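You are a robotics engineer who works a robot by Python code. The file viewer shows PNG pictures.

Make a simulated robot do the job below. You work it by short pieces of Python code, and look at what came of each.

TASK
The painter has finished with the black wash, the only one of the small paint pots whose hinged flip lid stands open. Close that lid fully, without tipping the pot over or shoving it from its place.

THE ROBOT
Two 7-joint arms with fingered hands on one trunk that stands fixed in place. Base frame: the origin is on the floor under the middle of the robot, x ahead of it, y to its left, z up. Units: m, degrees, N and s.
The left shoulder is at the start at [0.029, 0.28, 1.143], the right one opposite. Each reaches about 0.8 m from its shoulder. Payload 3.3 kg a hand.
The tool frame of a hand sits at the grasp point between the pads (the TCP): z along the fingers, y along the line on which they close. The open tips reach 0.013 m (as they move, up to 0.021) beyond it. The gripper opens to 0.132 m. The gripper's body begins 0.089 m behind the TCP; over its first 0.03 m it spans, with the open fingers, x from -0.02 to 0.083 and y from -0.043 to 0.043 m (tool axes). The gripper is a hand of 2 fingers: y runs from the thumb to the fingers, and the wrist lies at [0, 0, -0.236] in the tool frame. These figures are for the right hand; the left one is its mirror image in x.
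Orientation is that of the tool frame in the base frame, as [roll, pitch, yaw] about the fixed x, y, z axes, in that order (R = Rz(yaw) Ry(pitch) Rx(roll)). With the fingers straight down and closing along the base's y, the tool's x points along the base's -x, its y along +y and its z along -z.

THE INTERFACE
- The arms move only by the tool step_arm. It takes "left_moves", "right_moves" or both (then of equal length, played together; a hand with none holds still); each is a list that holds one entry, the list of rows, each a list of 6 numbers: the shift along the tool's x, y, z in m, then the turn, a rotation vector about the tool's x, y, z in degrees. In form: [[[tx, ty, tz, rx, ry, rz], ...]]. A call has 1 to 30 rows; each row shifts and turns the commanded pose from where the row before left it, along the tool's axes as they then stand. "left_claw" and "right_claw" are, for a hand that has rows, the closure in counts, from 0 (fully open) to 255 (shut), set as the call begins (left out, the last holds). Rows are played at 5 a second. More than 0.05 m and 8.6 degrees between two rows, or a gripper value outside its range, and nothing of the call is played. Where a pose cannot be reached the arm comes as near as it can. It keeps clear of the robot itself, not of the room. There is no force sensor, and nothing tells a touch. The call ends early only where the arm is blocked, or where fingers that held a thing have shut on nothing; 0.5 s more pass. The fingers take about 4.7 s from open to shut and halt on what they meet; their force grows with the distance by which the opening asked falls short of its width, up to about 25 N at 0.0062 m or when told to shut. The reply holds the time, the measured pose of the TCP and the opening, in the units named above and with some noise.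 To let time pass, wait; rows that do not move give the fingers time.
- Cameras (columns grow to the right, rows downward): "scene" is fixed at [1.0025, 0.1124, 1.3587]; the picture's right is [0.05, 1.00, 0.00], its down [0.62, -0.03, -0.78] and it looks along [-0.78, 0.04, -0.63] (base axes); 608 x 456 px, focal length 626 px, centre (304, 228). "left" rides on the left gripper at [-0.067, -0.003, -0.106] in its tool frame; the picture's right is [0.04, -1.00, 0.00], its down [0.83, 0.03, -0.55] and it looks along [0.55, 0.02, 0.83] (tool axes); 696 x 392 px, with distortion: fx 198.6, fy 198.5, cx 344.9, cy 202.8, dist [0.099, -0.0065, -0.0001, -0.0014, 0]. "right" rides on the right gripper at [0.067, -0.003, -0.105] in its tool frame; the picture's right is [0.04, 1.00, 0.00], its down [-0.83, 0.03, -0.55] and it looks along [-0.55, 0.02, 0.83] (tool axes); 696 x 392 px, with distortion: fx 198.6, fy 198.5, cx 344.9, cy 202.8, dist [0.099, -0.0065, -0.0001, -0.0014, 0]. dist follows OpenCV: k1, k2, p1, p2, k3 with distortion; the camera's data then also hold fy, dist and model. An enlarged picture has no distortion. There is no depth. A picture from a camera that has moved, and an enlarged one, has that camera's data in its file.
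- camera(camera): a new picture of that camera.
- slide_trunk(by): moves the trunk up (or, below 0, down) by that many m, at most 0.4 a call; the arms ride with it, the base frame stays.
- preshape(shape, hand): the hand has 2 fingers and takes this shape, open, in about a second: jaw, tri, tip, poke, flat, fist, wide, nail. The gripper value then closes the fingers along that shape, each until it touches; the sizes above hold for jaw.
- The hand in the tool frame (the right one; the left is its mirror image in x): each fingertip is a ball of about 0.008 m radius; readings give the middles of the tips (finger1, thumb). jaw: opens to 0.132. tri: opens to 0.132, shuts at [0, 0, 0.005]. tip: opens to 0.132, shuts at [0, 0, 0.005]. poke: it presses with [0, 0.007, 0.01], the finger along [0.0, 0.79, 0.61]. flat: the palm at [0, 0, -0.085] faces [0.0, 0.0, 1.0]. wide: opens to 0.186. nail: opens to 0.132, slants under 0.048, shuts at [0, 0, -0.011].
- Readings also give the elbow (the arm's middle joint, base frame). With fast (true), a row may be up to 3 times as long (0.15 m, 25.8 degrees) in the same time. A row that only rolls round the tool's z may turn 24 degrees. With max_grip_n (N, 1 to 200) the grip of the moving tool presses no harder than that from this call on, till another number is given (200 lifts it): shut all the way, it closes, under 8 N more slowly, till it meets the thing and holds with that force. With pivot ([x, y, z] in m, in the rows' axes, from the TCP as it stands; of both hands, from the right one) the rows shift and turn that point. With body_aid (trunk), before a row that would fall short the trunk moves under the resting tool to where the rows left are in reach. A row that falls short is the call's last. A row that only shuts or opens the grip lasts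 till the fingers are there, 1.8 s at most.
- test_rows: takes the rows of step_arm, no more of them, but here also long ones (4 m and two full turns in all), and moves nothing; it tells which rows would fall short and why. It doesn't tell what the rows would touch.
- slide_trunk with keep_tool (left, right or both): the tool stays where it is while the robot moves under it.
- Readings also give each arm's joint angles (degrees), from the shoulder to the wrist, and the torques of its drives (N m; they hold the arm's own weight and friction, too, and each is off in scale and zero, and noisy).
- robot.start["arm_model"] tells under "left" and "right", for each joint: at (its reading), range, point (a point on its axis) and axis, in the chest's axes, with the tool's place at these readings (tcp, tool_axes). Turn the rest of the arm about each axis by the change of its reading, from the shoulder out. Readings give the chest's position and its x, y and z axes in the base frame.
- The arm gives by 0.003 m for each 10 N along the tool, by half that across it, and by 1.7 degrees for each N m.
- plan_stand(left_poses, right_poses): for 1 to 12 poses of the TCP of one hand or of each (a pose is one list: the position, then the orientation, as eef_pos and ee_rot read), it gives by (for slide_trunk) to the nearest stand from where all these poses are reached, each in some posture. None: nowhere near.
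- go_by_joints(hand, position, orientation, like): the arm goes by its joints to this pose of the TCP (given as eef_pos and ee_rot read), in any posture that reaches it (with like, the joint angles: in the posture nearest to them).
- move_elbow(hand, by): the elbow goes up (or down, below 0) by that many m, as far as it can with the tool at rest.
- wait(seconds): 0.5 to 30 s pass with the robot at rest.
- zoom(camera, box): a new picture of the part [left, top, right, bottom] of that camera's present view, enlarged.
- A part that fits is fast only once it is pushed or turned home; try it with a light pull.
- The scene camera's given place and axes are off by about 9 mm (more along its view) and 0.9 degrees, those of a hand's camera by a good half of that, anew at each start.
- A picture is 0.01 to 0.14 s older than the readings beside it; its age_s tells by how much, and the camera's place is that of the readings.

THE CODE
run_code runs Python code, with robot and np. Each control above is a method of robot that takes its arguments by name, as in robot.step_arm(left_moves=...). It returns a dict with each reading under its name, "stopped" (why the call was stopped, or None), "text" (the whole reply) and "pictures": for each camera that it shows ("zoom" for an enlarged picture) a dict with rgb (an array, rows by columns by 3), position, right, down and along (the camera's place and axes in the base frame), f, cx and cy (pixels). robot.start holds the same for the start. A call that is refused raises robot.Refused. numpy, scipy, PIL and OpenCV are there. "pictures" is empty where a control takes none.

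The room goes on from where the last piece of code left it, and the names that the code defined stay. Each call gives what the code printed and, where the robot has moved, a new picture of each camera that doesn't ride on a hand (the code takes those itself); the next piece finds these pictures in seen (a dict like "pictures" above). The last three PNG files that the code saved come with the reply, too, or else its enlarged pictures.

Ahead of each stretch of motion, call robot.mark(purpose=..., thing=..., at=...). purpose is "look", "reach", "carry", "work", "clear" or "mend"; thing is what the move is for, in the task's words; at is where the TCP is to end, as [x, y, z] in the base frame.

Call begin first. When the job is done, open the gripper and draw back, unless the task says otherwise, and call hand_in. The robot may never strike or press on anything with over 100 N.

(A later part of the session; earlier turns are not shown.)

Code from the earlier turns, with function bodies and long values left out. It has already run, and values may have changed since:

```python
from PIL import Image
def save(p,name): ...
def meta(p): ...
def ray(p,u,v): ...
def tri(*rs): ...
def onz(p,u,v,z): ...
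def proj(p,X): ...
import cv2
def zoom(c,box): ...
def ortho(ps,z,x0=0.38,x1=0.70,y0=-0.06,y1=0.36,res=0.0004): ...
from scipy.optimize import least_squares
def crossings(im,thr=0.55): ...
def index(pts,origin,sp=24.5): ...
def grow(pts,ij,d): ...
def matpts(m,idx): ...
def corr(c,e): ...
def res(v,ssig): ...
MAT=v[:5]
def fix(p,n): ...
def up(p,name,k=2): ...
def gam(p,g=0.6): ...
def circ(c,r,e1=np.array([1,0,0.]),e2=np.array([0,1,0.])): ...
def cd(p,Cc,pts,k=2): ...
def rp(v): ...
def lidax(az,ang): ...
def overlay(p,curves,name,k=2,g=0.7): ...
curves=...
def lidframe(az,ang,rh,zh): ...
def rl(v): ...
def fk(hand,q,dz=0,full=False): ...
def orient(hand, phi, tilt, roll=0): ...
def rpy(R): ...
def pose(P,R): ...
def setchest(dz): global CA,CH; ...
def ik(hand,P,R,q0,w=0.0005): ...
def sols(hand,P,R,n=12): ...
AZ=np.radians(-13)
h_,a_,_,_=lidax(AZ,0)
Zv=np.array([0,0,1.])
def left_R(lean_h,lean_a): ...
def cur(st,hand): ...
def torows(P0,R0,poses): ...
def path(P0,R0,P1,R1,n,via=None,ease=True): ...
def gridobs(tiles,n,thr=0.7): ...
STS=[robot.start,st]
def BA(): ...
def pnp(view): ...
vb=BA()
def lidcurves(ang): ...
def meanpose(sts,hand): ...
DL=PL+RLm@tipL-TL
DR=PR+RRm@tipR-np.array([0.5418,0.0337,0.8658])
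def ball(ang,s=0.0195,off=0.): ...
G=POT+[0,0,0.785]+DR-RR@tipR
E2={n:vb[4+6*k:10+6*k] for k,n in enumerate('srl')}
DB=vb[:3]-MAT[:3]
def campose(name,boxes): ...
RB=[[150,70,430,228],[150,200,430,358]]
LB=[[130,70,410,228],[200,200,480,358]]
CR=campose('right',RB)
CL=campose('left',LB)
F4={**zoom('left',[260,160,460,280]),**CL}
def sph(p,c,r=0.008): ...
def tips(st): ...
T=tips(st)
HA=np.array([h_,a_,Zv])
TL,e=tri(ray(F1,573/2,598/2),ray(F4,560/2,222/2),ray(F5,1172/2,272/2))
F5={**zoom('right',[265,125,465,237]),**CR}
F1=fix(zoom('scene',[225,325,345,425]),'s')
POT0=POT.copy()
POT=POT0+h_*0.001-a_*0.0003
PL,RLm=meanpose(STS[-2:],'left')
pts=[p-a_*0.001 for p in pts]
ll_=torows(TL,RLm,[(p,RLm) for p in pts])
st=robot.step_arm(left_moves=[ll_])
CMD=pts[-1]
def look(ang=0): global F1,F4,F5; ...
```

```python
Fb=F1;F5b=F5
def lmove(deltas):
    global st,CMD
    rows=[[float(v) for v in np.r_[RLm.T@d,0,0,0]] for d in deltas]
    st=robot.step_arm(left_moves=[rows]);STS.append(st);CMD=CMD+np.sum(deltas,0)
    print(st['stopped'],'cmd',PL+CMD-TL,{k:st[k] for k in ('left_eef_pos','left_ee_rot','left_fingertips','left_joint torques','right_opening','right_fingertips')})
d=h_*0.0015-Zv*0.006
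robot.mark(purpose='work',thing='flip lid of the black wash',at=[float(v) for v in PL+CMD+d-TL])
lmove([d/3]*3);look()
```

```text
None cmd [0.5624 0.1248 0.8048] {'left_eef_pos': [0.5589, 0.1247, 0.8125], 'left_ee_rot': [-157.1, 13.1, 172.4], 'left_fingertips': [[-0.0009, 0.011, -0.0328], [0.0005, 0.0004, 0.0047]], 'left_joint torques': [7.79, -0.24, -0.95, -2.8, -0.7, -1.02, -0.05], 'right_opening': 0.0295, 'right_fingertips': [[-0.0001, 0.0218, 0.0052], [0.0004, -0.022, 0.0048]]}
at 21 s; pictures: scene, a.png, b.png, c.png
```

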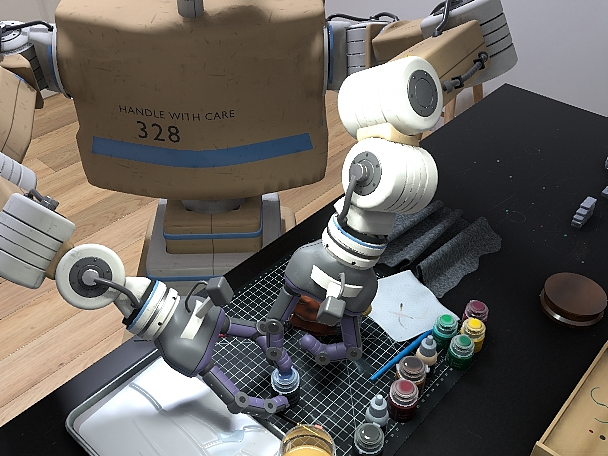

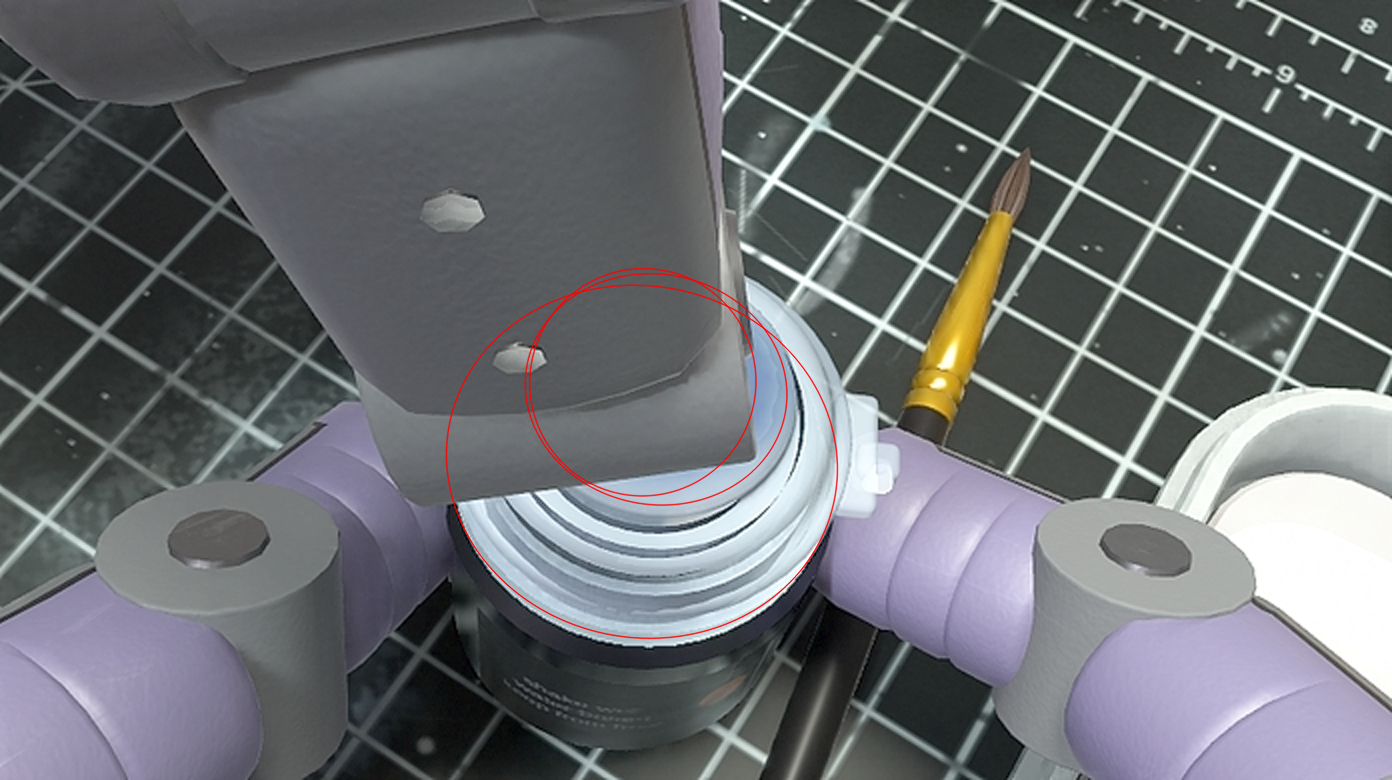

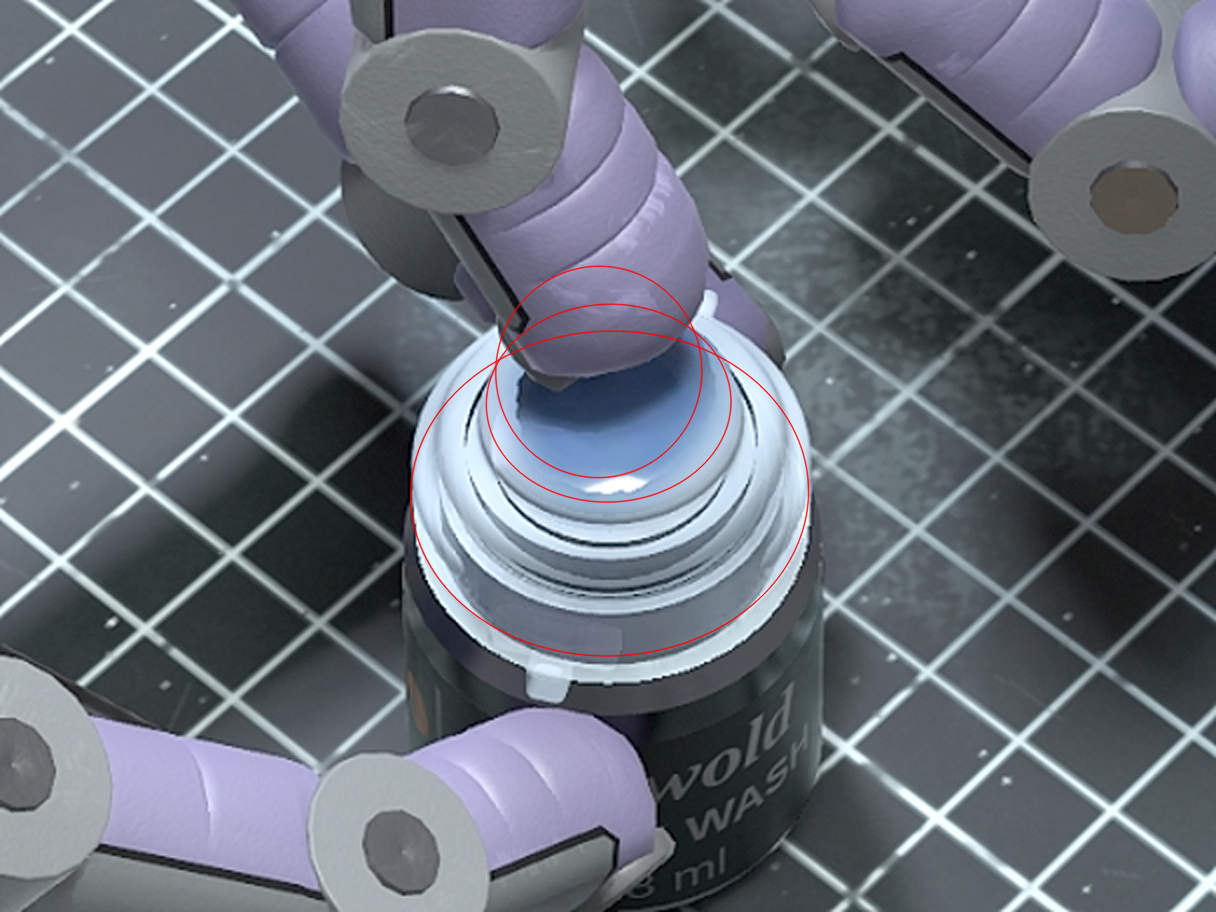

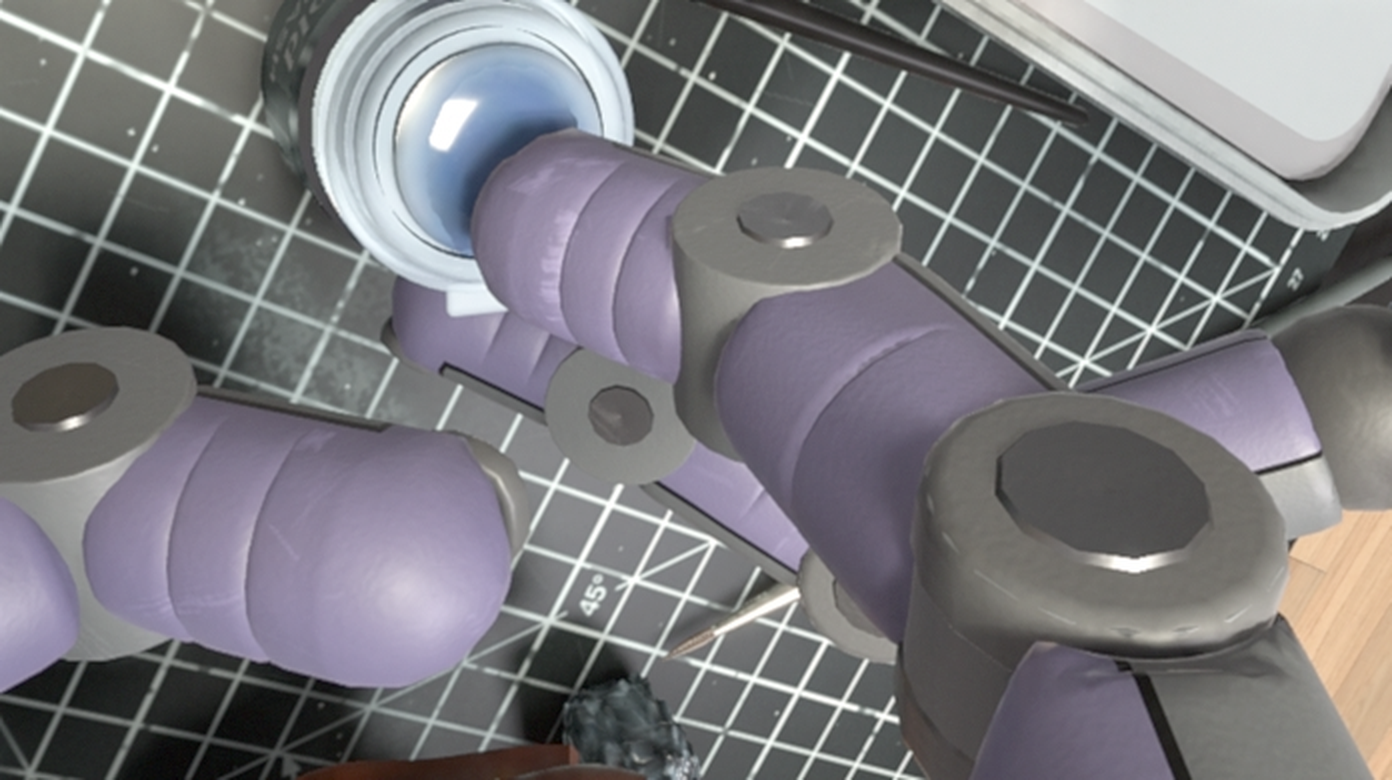

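```python
CL=campose('left',[[130,70,410,228],[200,200,480,358],[300,80,500,200]])
P1=fix(zoom('scene',[262,362,310,398]),'s');P2={**zoom('left',[280,135,375,210]),**CL}
def rings(c,zs_rs): return [circ([c[0],c[1],z],r) for z,r in zs_rs]
up(P1,'a.png');up(P2,'b.png')
l=robot.camera(camera='left')['pictures']['left']; save(l,'l.png')
F4.update(CL);X,e=tri(ray(F1,716/2,293/2),ray(F4,448/2,315/2));print(HA@(X-POT),e)
```

```text
left 168 [0.0246 0.1232]
[-0.0173  0.0054  0.7998] [0.0001361025844027199, 0.0001361025844027264]
at 21 s; pictures: a.png, b.png, l.png
```

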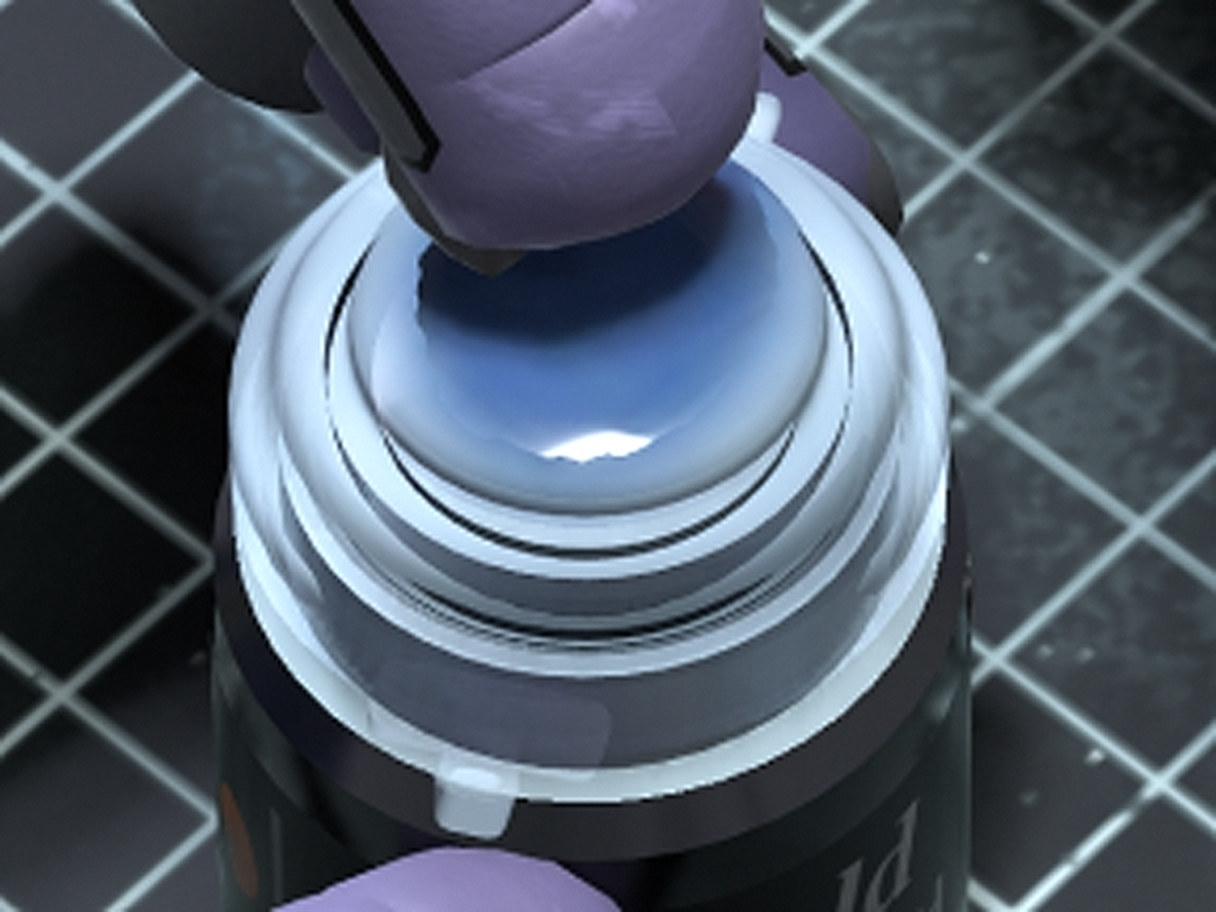

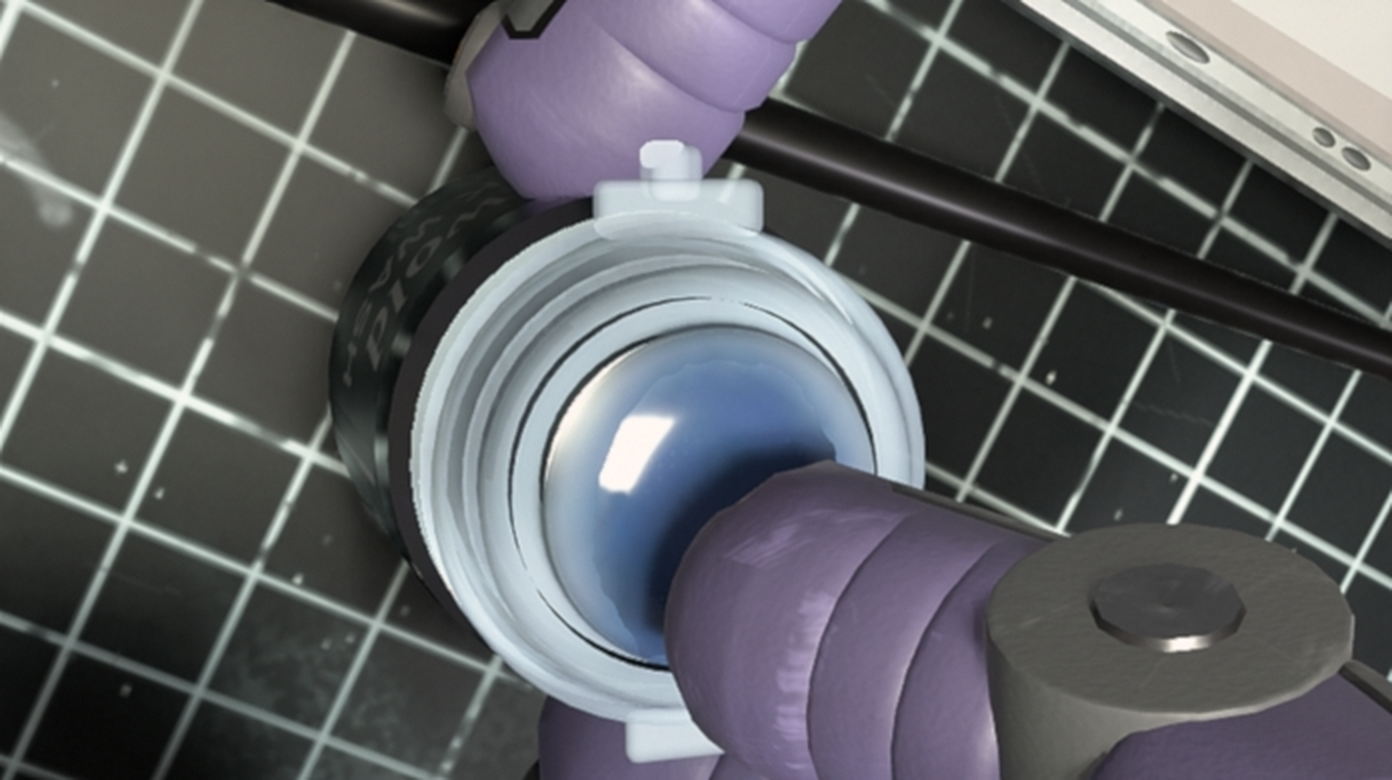

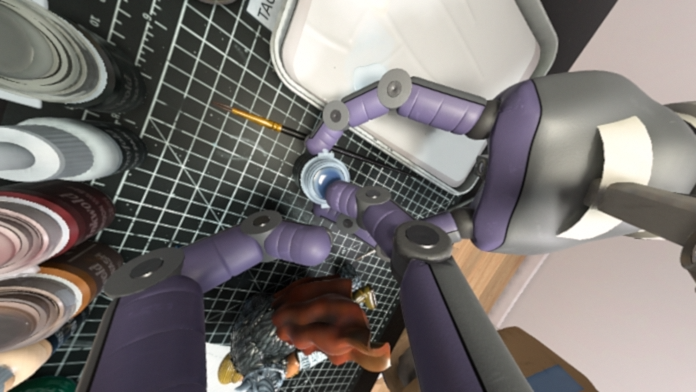

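```python
CR=campose('right',RB)
P3={**zoom('right',[318,180,392,232]),**CR};up(P3,'a.png')
T1=fix(zoom('scene',[378,350,446,425]),'s');up(T1,'b.png')
T2={**zoom('right',[270,0,400,95]),**CR};up(T2,'c.png')
```

```text
right 112 [-0.0291 -0.0602]
at 21 s; pictures: a.png, b.png, c.png
```

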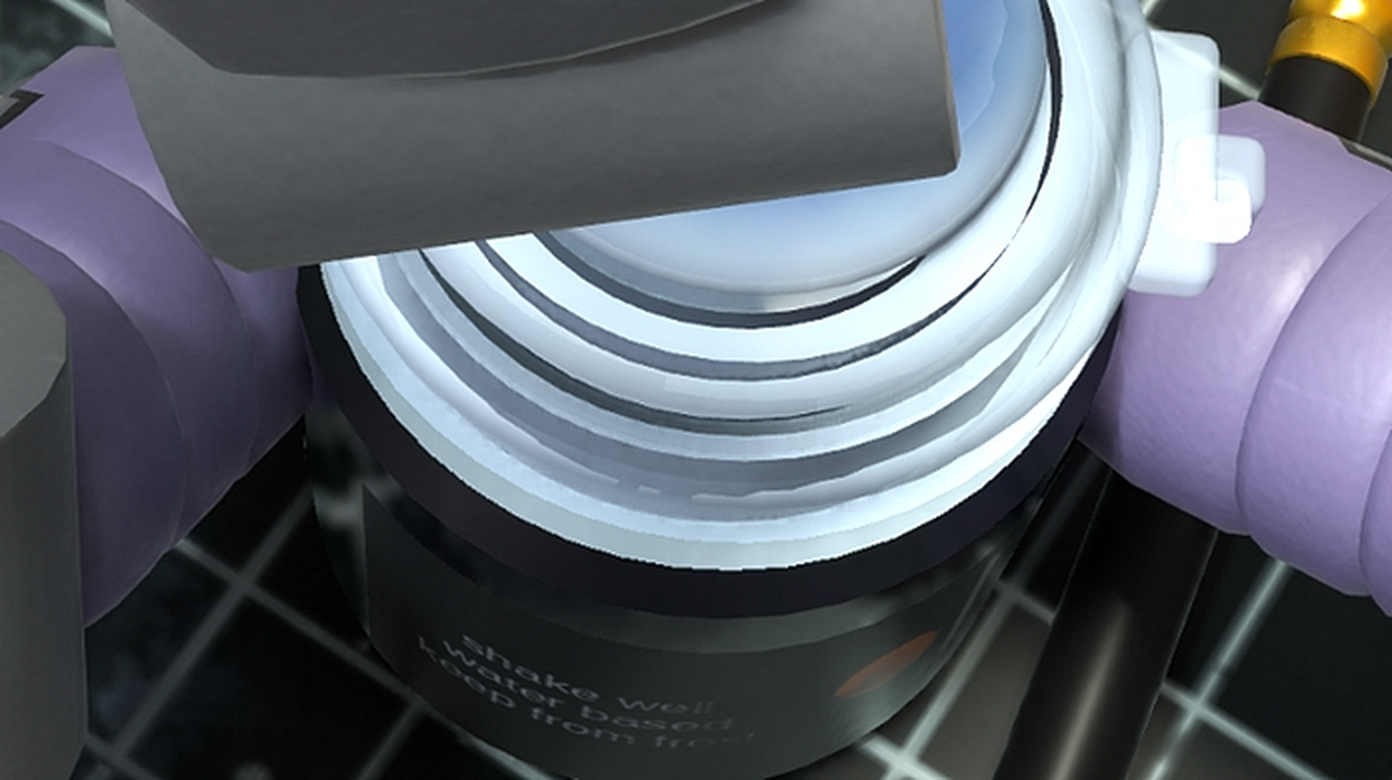

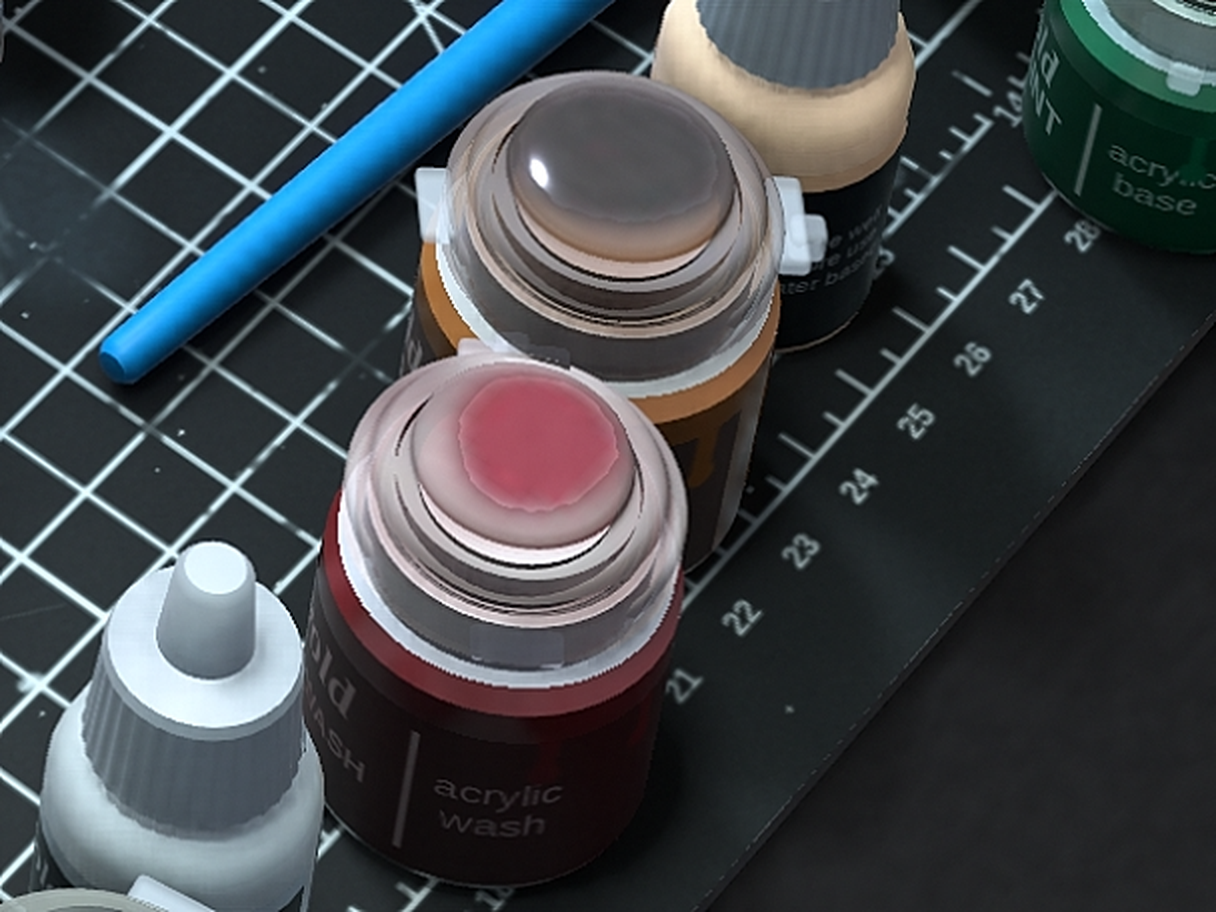

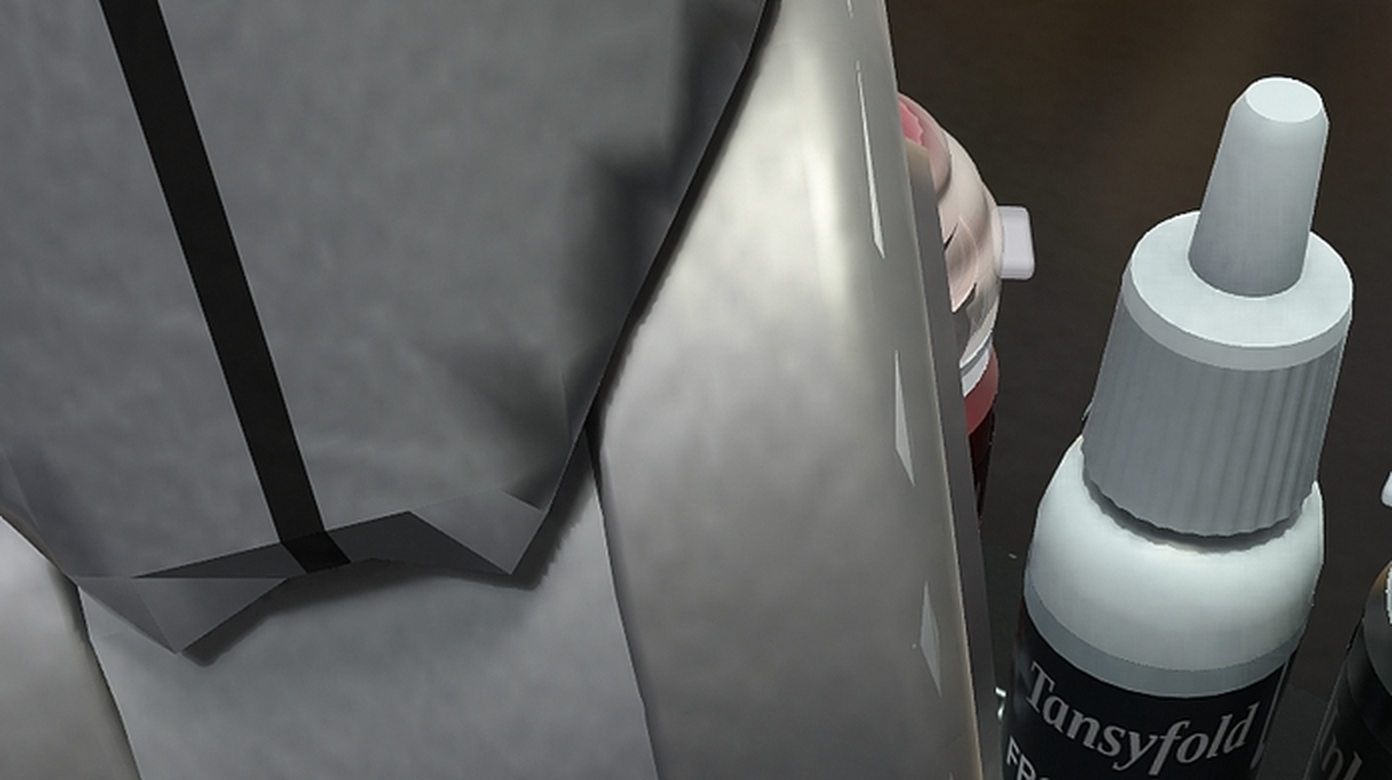

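```python
print(tri(ray(T1,562/2,657/2),ray(T2,1026/2,209/2)),tri(ray(T1,474/2,651/2),ray(T2,1031/2,265/2)))
print('ours',tri(ray(P1,776/2,96/2),ray(P2,632/2,760/2)))
def rp2(v):
    c=circ([v[0],v[1],v[2]],v[3])
    return np.r_[cd(P1,c,[(245,600),(300,690),(400,765),(590,802),(750,768),(860,690),(930,570)]),cd(P3,c,[(325,290),(370,395),(470,495),(600,553),(730,571),(870,548),(980,488),(1060,400)]),cd(P2,c,[(412,450),(440,345),(500,268),(570,226),(425,540)])]
s=least_squares(rp2,[POT[0],POT[1],0.7926,0.0157],x_scale=0.001,diff_step=1e-5);print(s.x,s.cost);cc=s.x
def unwrap(p,c,r,a0,a1):
    an=np.radians(np.linspace(a0,a1,1200))+AZ;zz=np.linspace(0.803,0.790,330);AN,ZZ=np.meshgrid(an,zz)
    uv=(proj(p,np.c_[c[0]+r*np.cos(AN).ravel(),c[1]+r*np.sin(AN).ravel(),ZZ.ravel()])-0.5).astype(np.float32)
    return cv2.remap(gam(p,2.2)['rgb'],uv[:,0].reshape(AN.shape),uv[:,1].reshape(AN.shape),cv2.INTER_CUBIC)
Image.fromarray(np.vstack([unwrap(P3,cc,cc[3],-170,-10),unwrap(P1,cc,cc[3],-70,90)])).save('a.png')
```

```text
(array([0.6078, 0.2546, 0.8002]), [1.673829975074975e-05, 1.6738299750774953e-05]) (array([0.6064, 0.2472, 0.8   ]), [0.00011896776071385865, 0.00011896776071414856])
ours (array([0.5512, 0.1349, 0.8001]), [7.916232123793382e-05, 7.91623212379131e-05])
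[0.5667 0.126  0.792  0.0154] 21.447576157654403
at 21 s; pictures: a.png
```

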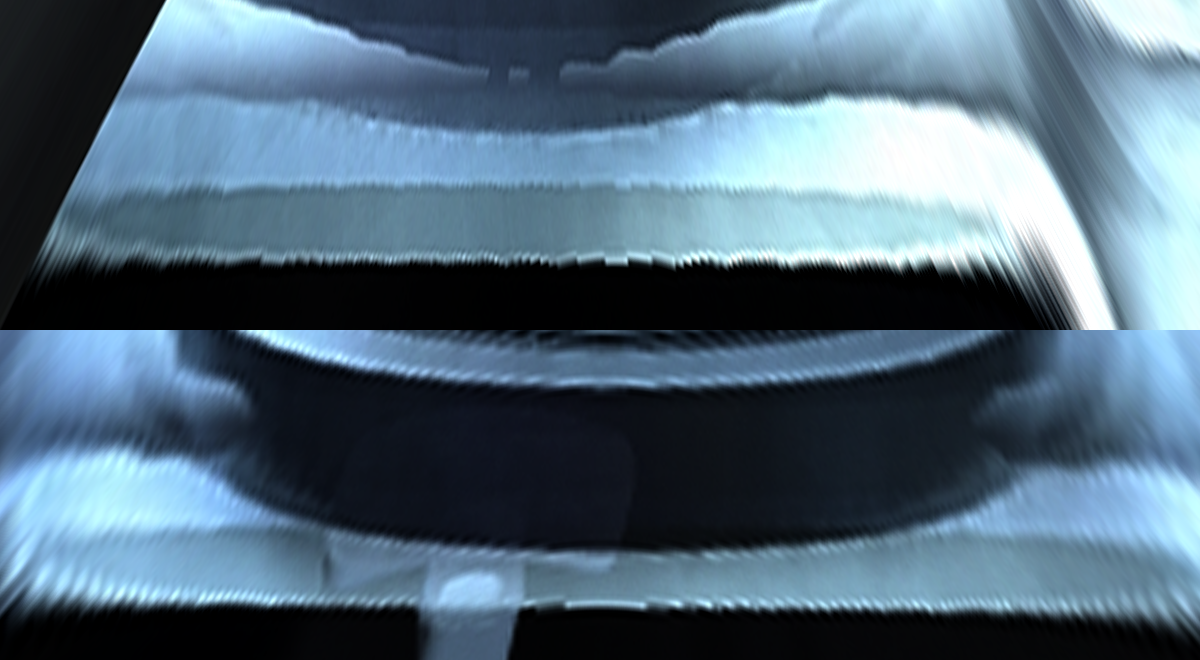

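```python
P0=PL+CMD-TL;P1_=np.array([0.535,0.205,0.935])
Pu=P0+Zv*0.010-h_*0.002
pl=[((P0+Pu)/2,RLm),(Pu,RLm)]+path(Pu,RLm,P1_,RLm,9,via=Pu+Zv*0.07,ease=False)
ll_=torows(P0,RLm,pl);t=robot.test_rows(left_moves=[ll_]);print(t['text'])
if t['text'].startswith('every row'):
    robot.mark(purpose='clear',thing='flip lid of the black wash',at=[float(v) for v in P1_])
    st=robot.step_arm(left_moves=[ll_]);print(st['stopped'],st['left_eef_pos'],st['right_opening']);STS.append(st)
    CR=campose('right',RB)
    Q1=fix(zoom('scene',[255,358,319,406]),'s');Q2={**zoom('right',[300,155,410,230]),**CR};up(Q1,'a.png');up(Q2,'b.png')
```

```text
every row is in reach
left fingertips at the last pose, as now bent (base frame): [[0.53, 0.227, 0.961], [0.534, 0.202, 0.931]]
None [0.533, 0.2046, 0.9373] 0.0294
right 183 [-0.0414 -0.0545]
at 24 s; pictures: scene, a.png, b.png
```

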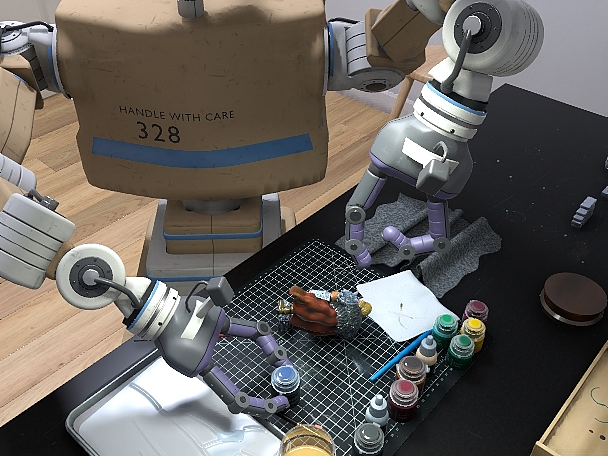

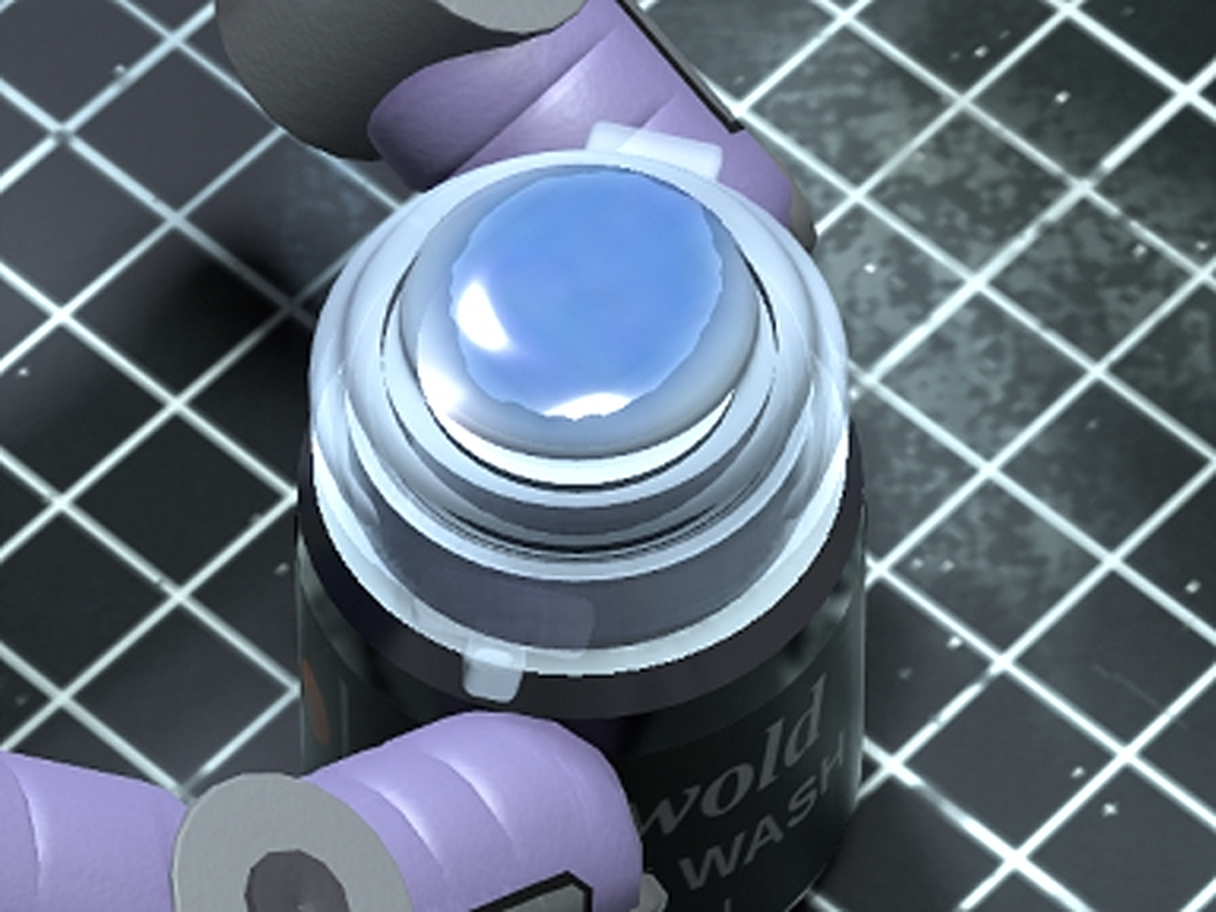

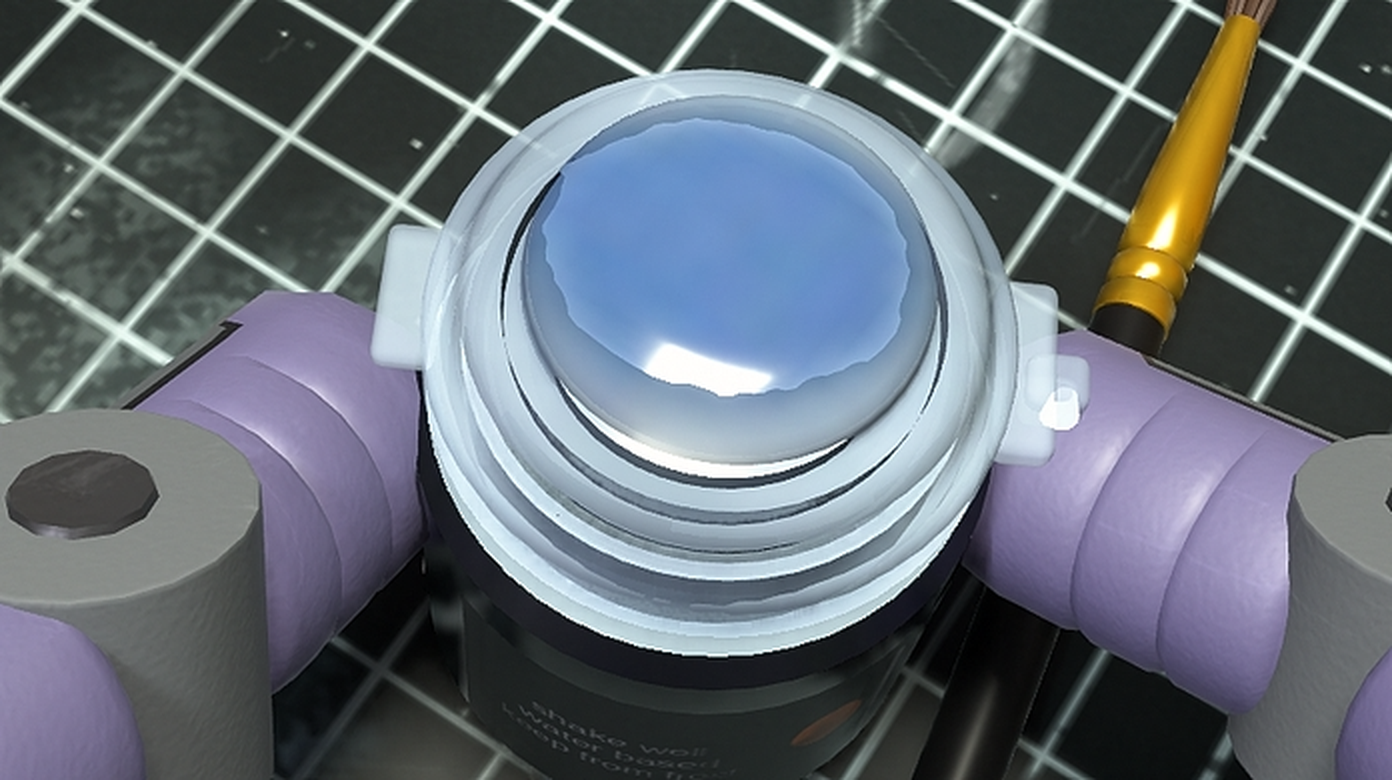

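```python
tb=[tri(ray(Q1,719/2,149/2),ray(Q2,393/2,229/2)),tri(ray(Q1,598/2,126/2),ray(Q2,375/2,352/2))];print(tb)
if max(x[0][2] for x in tb)<0.8006:
    PR,RRm=meanpose(STS[-3:],'right');Pe=PR-a_*0.12-h_*0.02+Zv*0.11
    rr_=torows(PR,RRm,path(PR,RRm,Pe,RRm,12,via=PR-RRm[:,2]*0.07))
    t=robot.test_rows(right_moves=[rr_]);print(t['text'])
    if t['text'].startswith('every row'):
        robot.mark(purpose='clear',thing='black wash pot',at=[float(v) for v in Pe])
        st=robot.step_arm(right_moves=[[[0]*6]],right_claw=166);print(st['stopped'],st['right_opening'],st['right_fingertips'])
        if st['right_opening']>0.043:
            st=robot.step_arm(right_moves=[rr_]);print(st['stopped'],st['right_eef_pos'])
            CR=campose('right',RB)
            Q1=fix(zoom('scene',[254,355,316,410]),'s');Q2={**zoom('right',[315,125,425,200]),**CR}
            overlay(Q1,curves[:3],'a.png');up(Q2,'b.png');save(robot.camera(camera='right')['pictures']['right'],'r.png')
```

```text
[(array([0.5511, 0.1352, 0.8   ]), [8.897735235916478e-05, 8.897735235918632e-05]), (array([0.549 , 0.1282, 0.8   ]), [0.00013121300814171121, 0.00013121300814179982])]
every row is in reach
right fingertips at the last pose, as now bent (base frame): [[0.541, 0.005, 0.885], [0.498, 0.015, 0.885]]
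None 0.0468 [[-0.0002, 0.03, 0.0044], [0.0002, -0.0318, 0.0049]]
None [0.5181, 0.0072, 0.8869]
right 314 [-0.06   0.037]
at 28 s; pictures: scene, a.png, b.png, r.png
```

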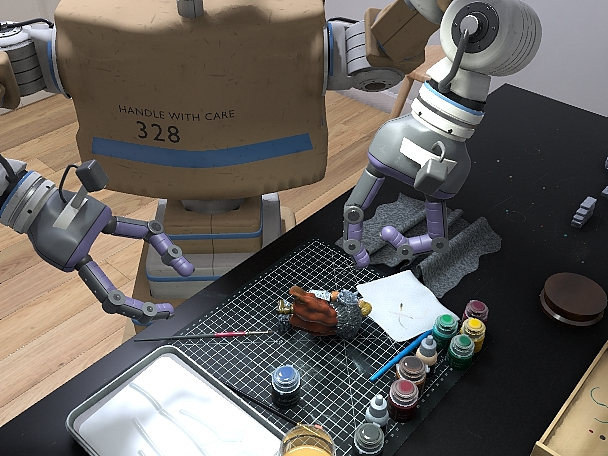

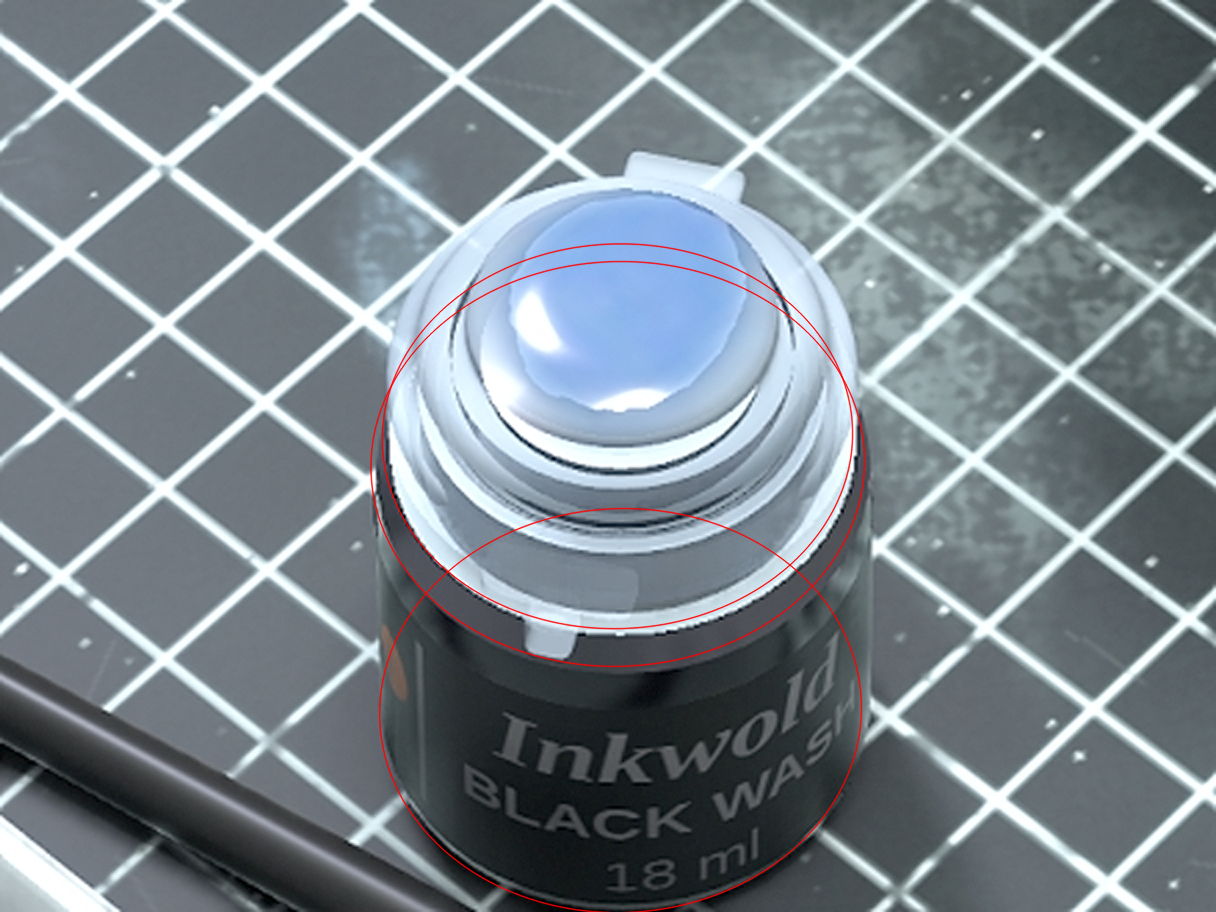

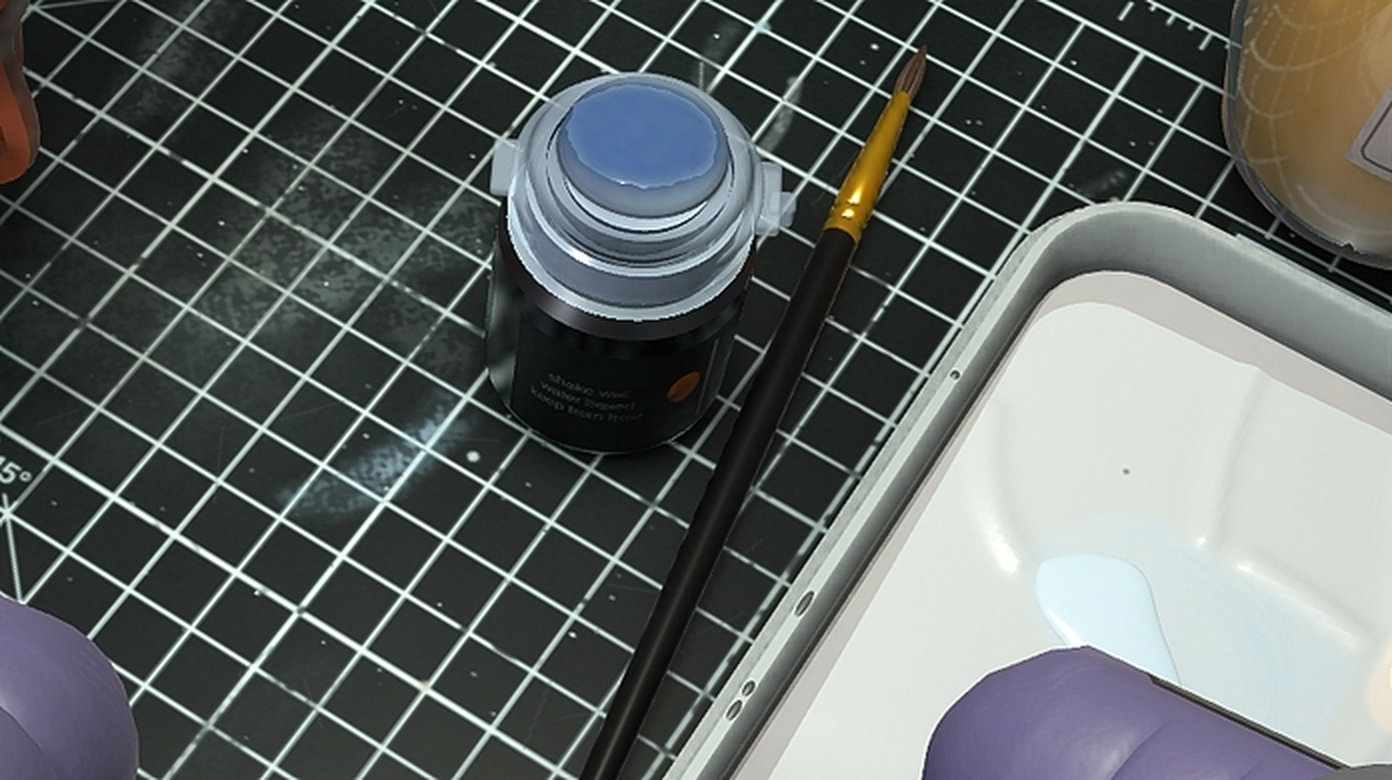

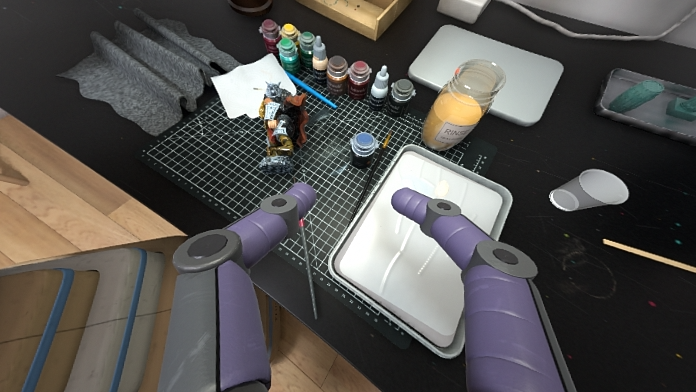

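```python
robot.mark(purpose='clear',thing='flip lid of the black wash',at=st['left_eef_pos'])
st=robot.preshape(shape='jaw',hand='left');print(st['stopped'],st['left_opening'],st['right_opening'])
print(tri(ray(Q1,741/2,173/2),ray(Q2,498/2,141/2)),tri(ray(Q1,634/2,155/2),ray(Q2,491/2,186/2)))
save(zoom('scene',[250,270,500,456]),'a.png')
```

```text
None 0.1285 0.0469
(array([0.5507, 0.1353, 0.8001]), [4.6186453578621895e-05, 4.6186453578560915e-05]) (array([0.5485, 0.1284, 0.8001]), [0.00028909754655778475, 0.0002890975465578652])
at 29 s; pictures: scene, a.png
```

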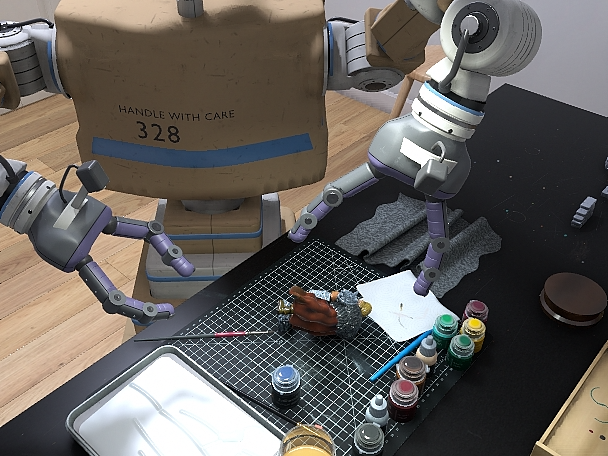

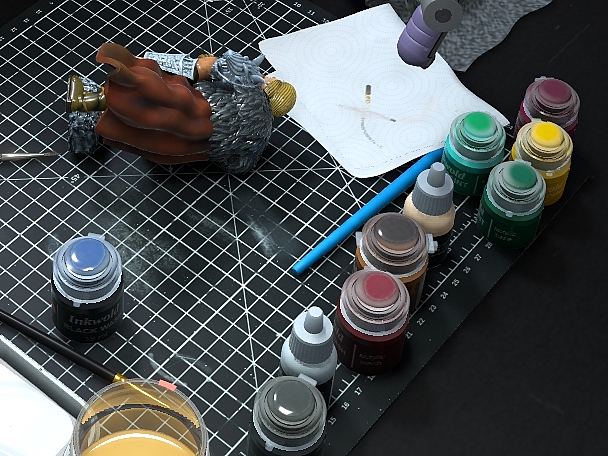

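Request:
hand_in()

```text
Handed in.
```

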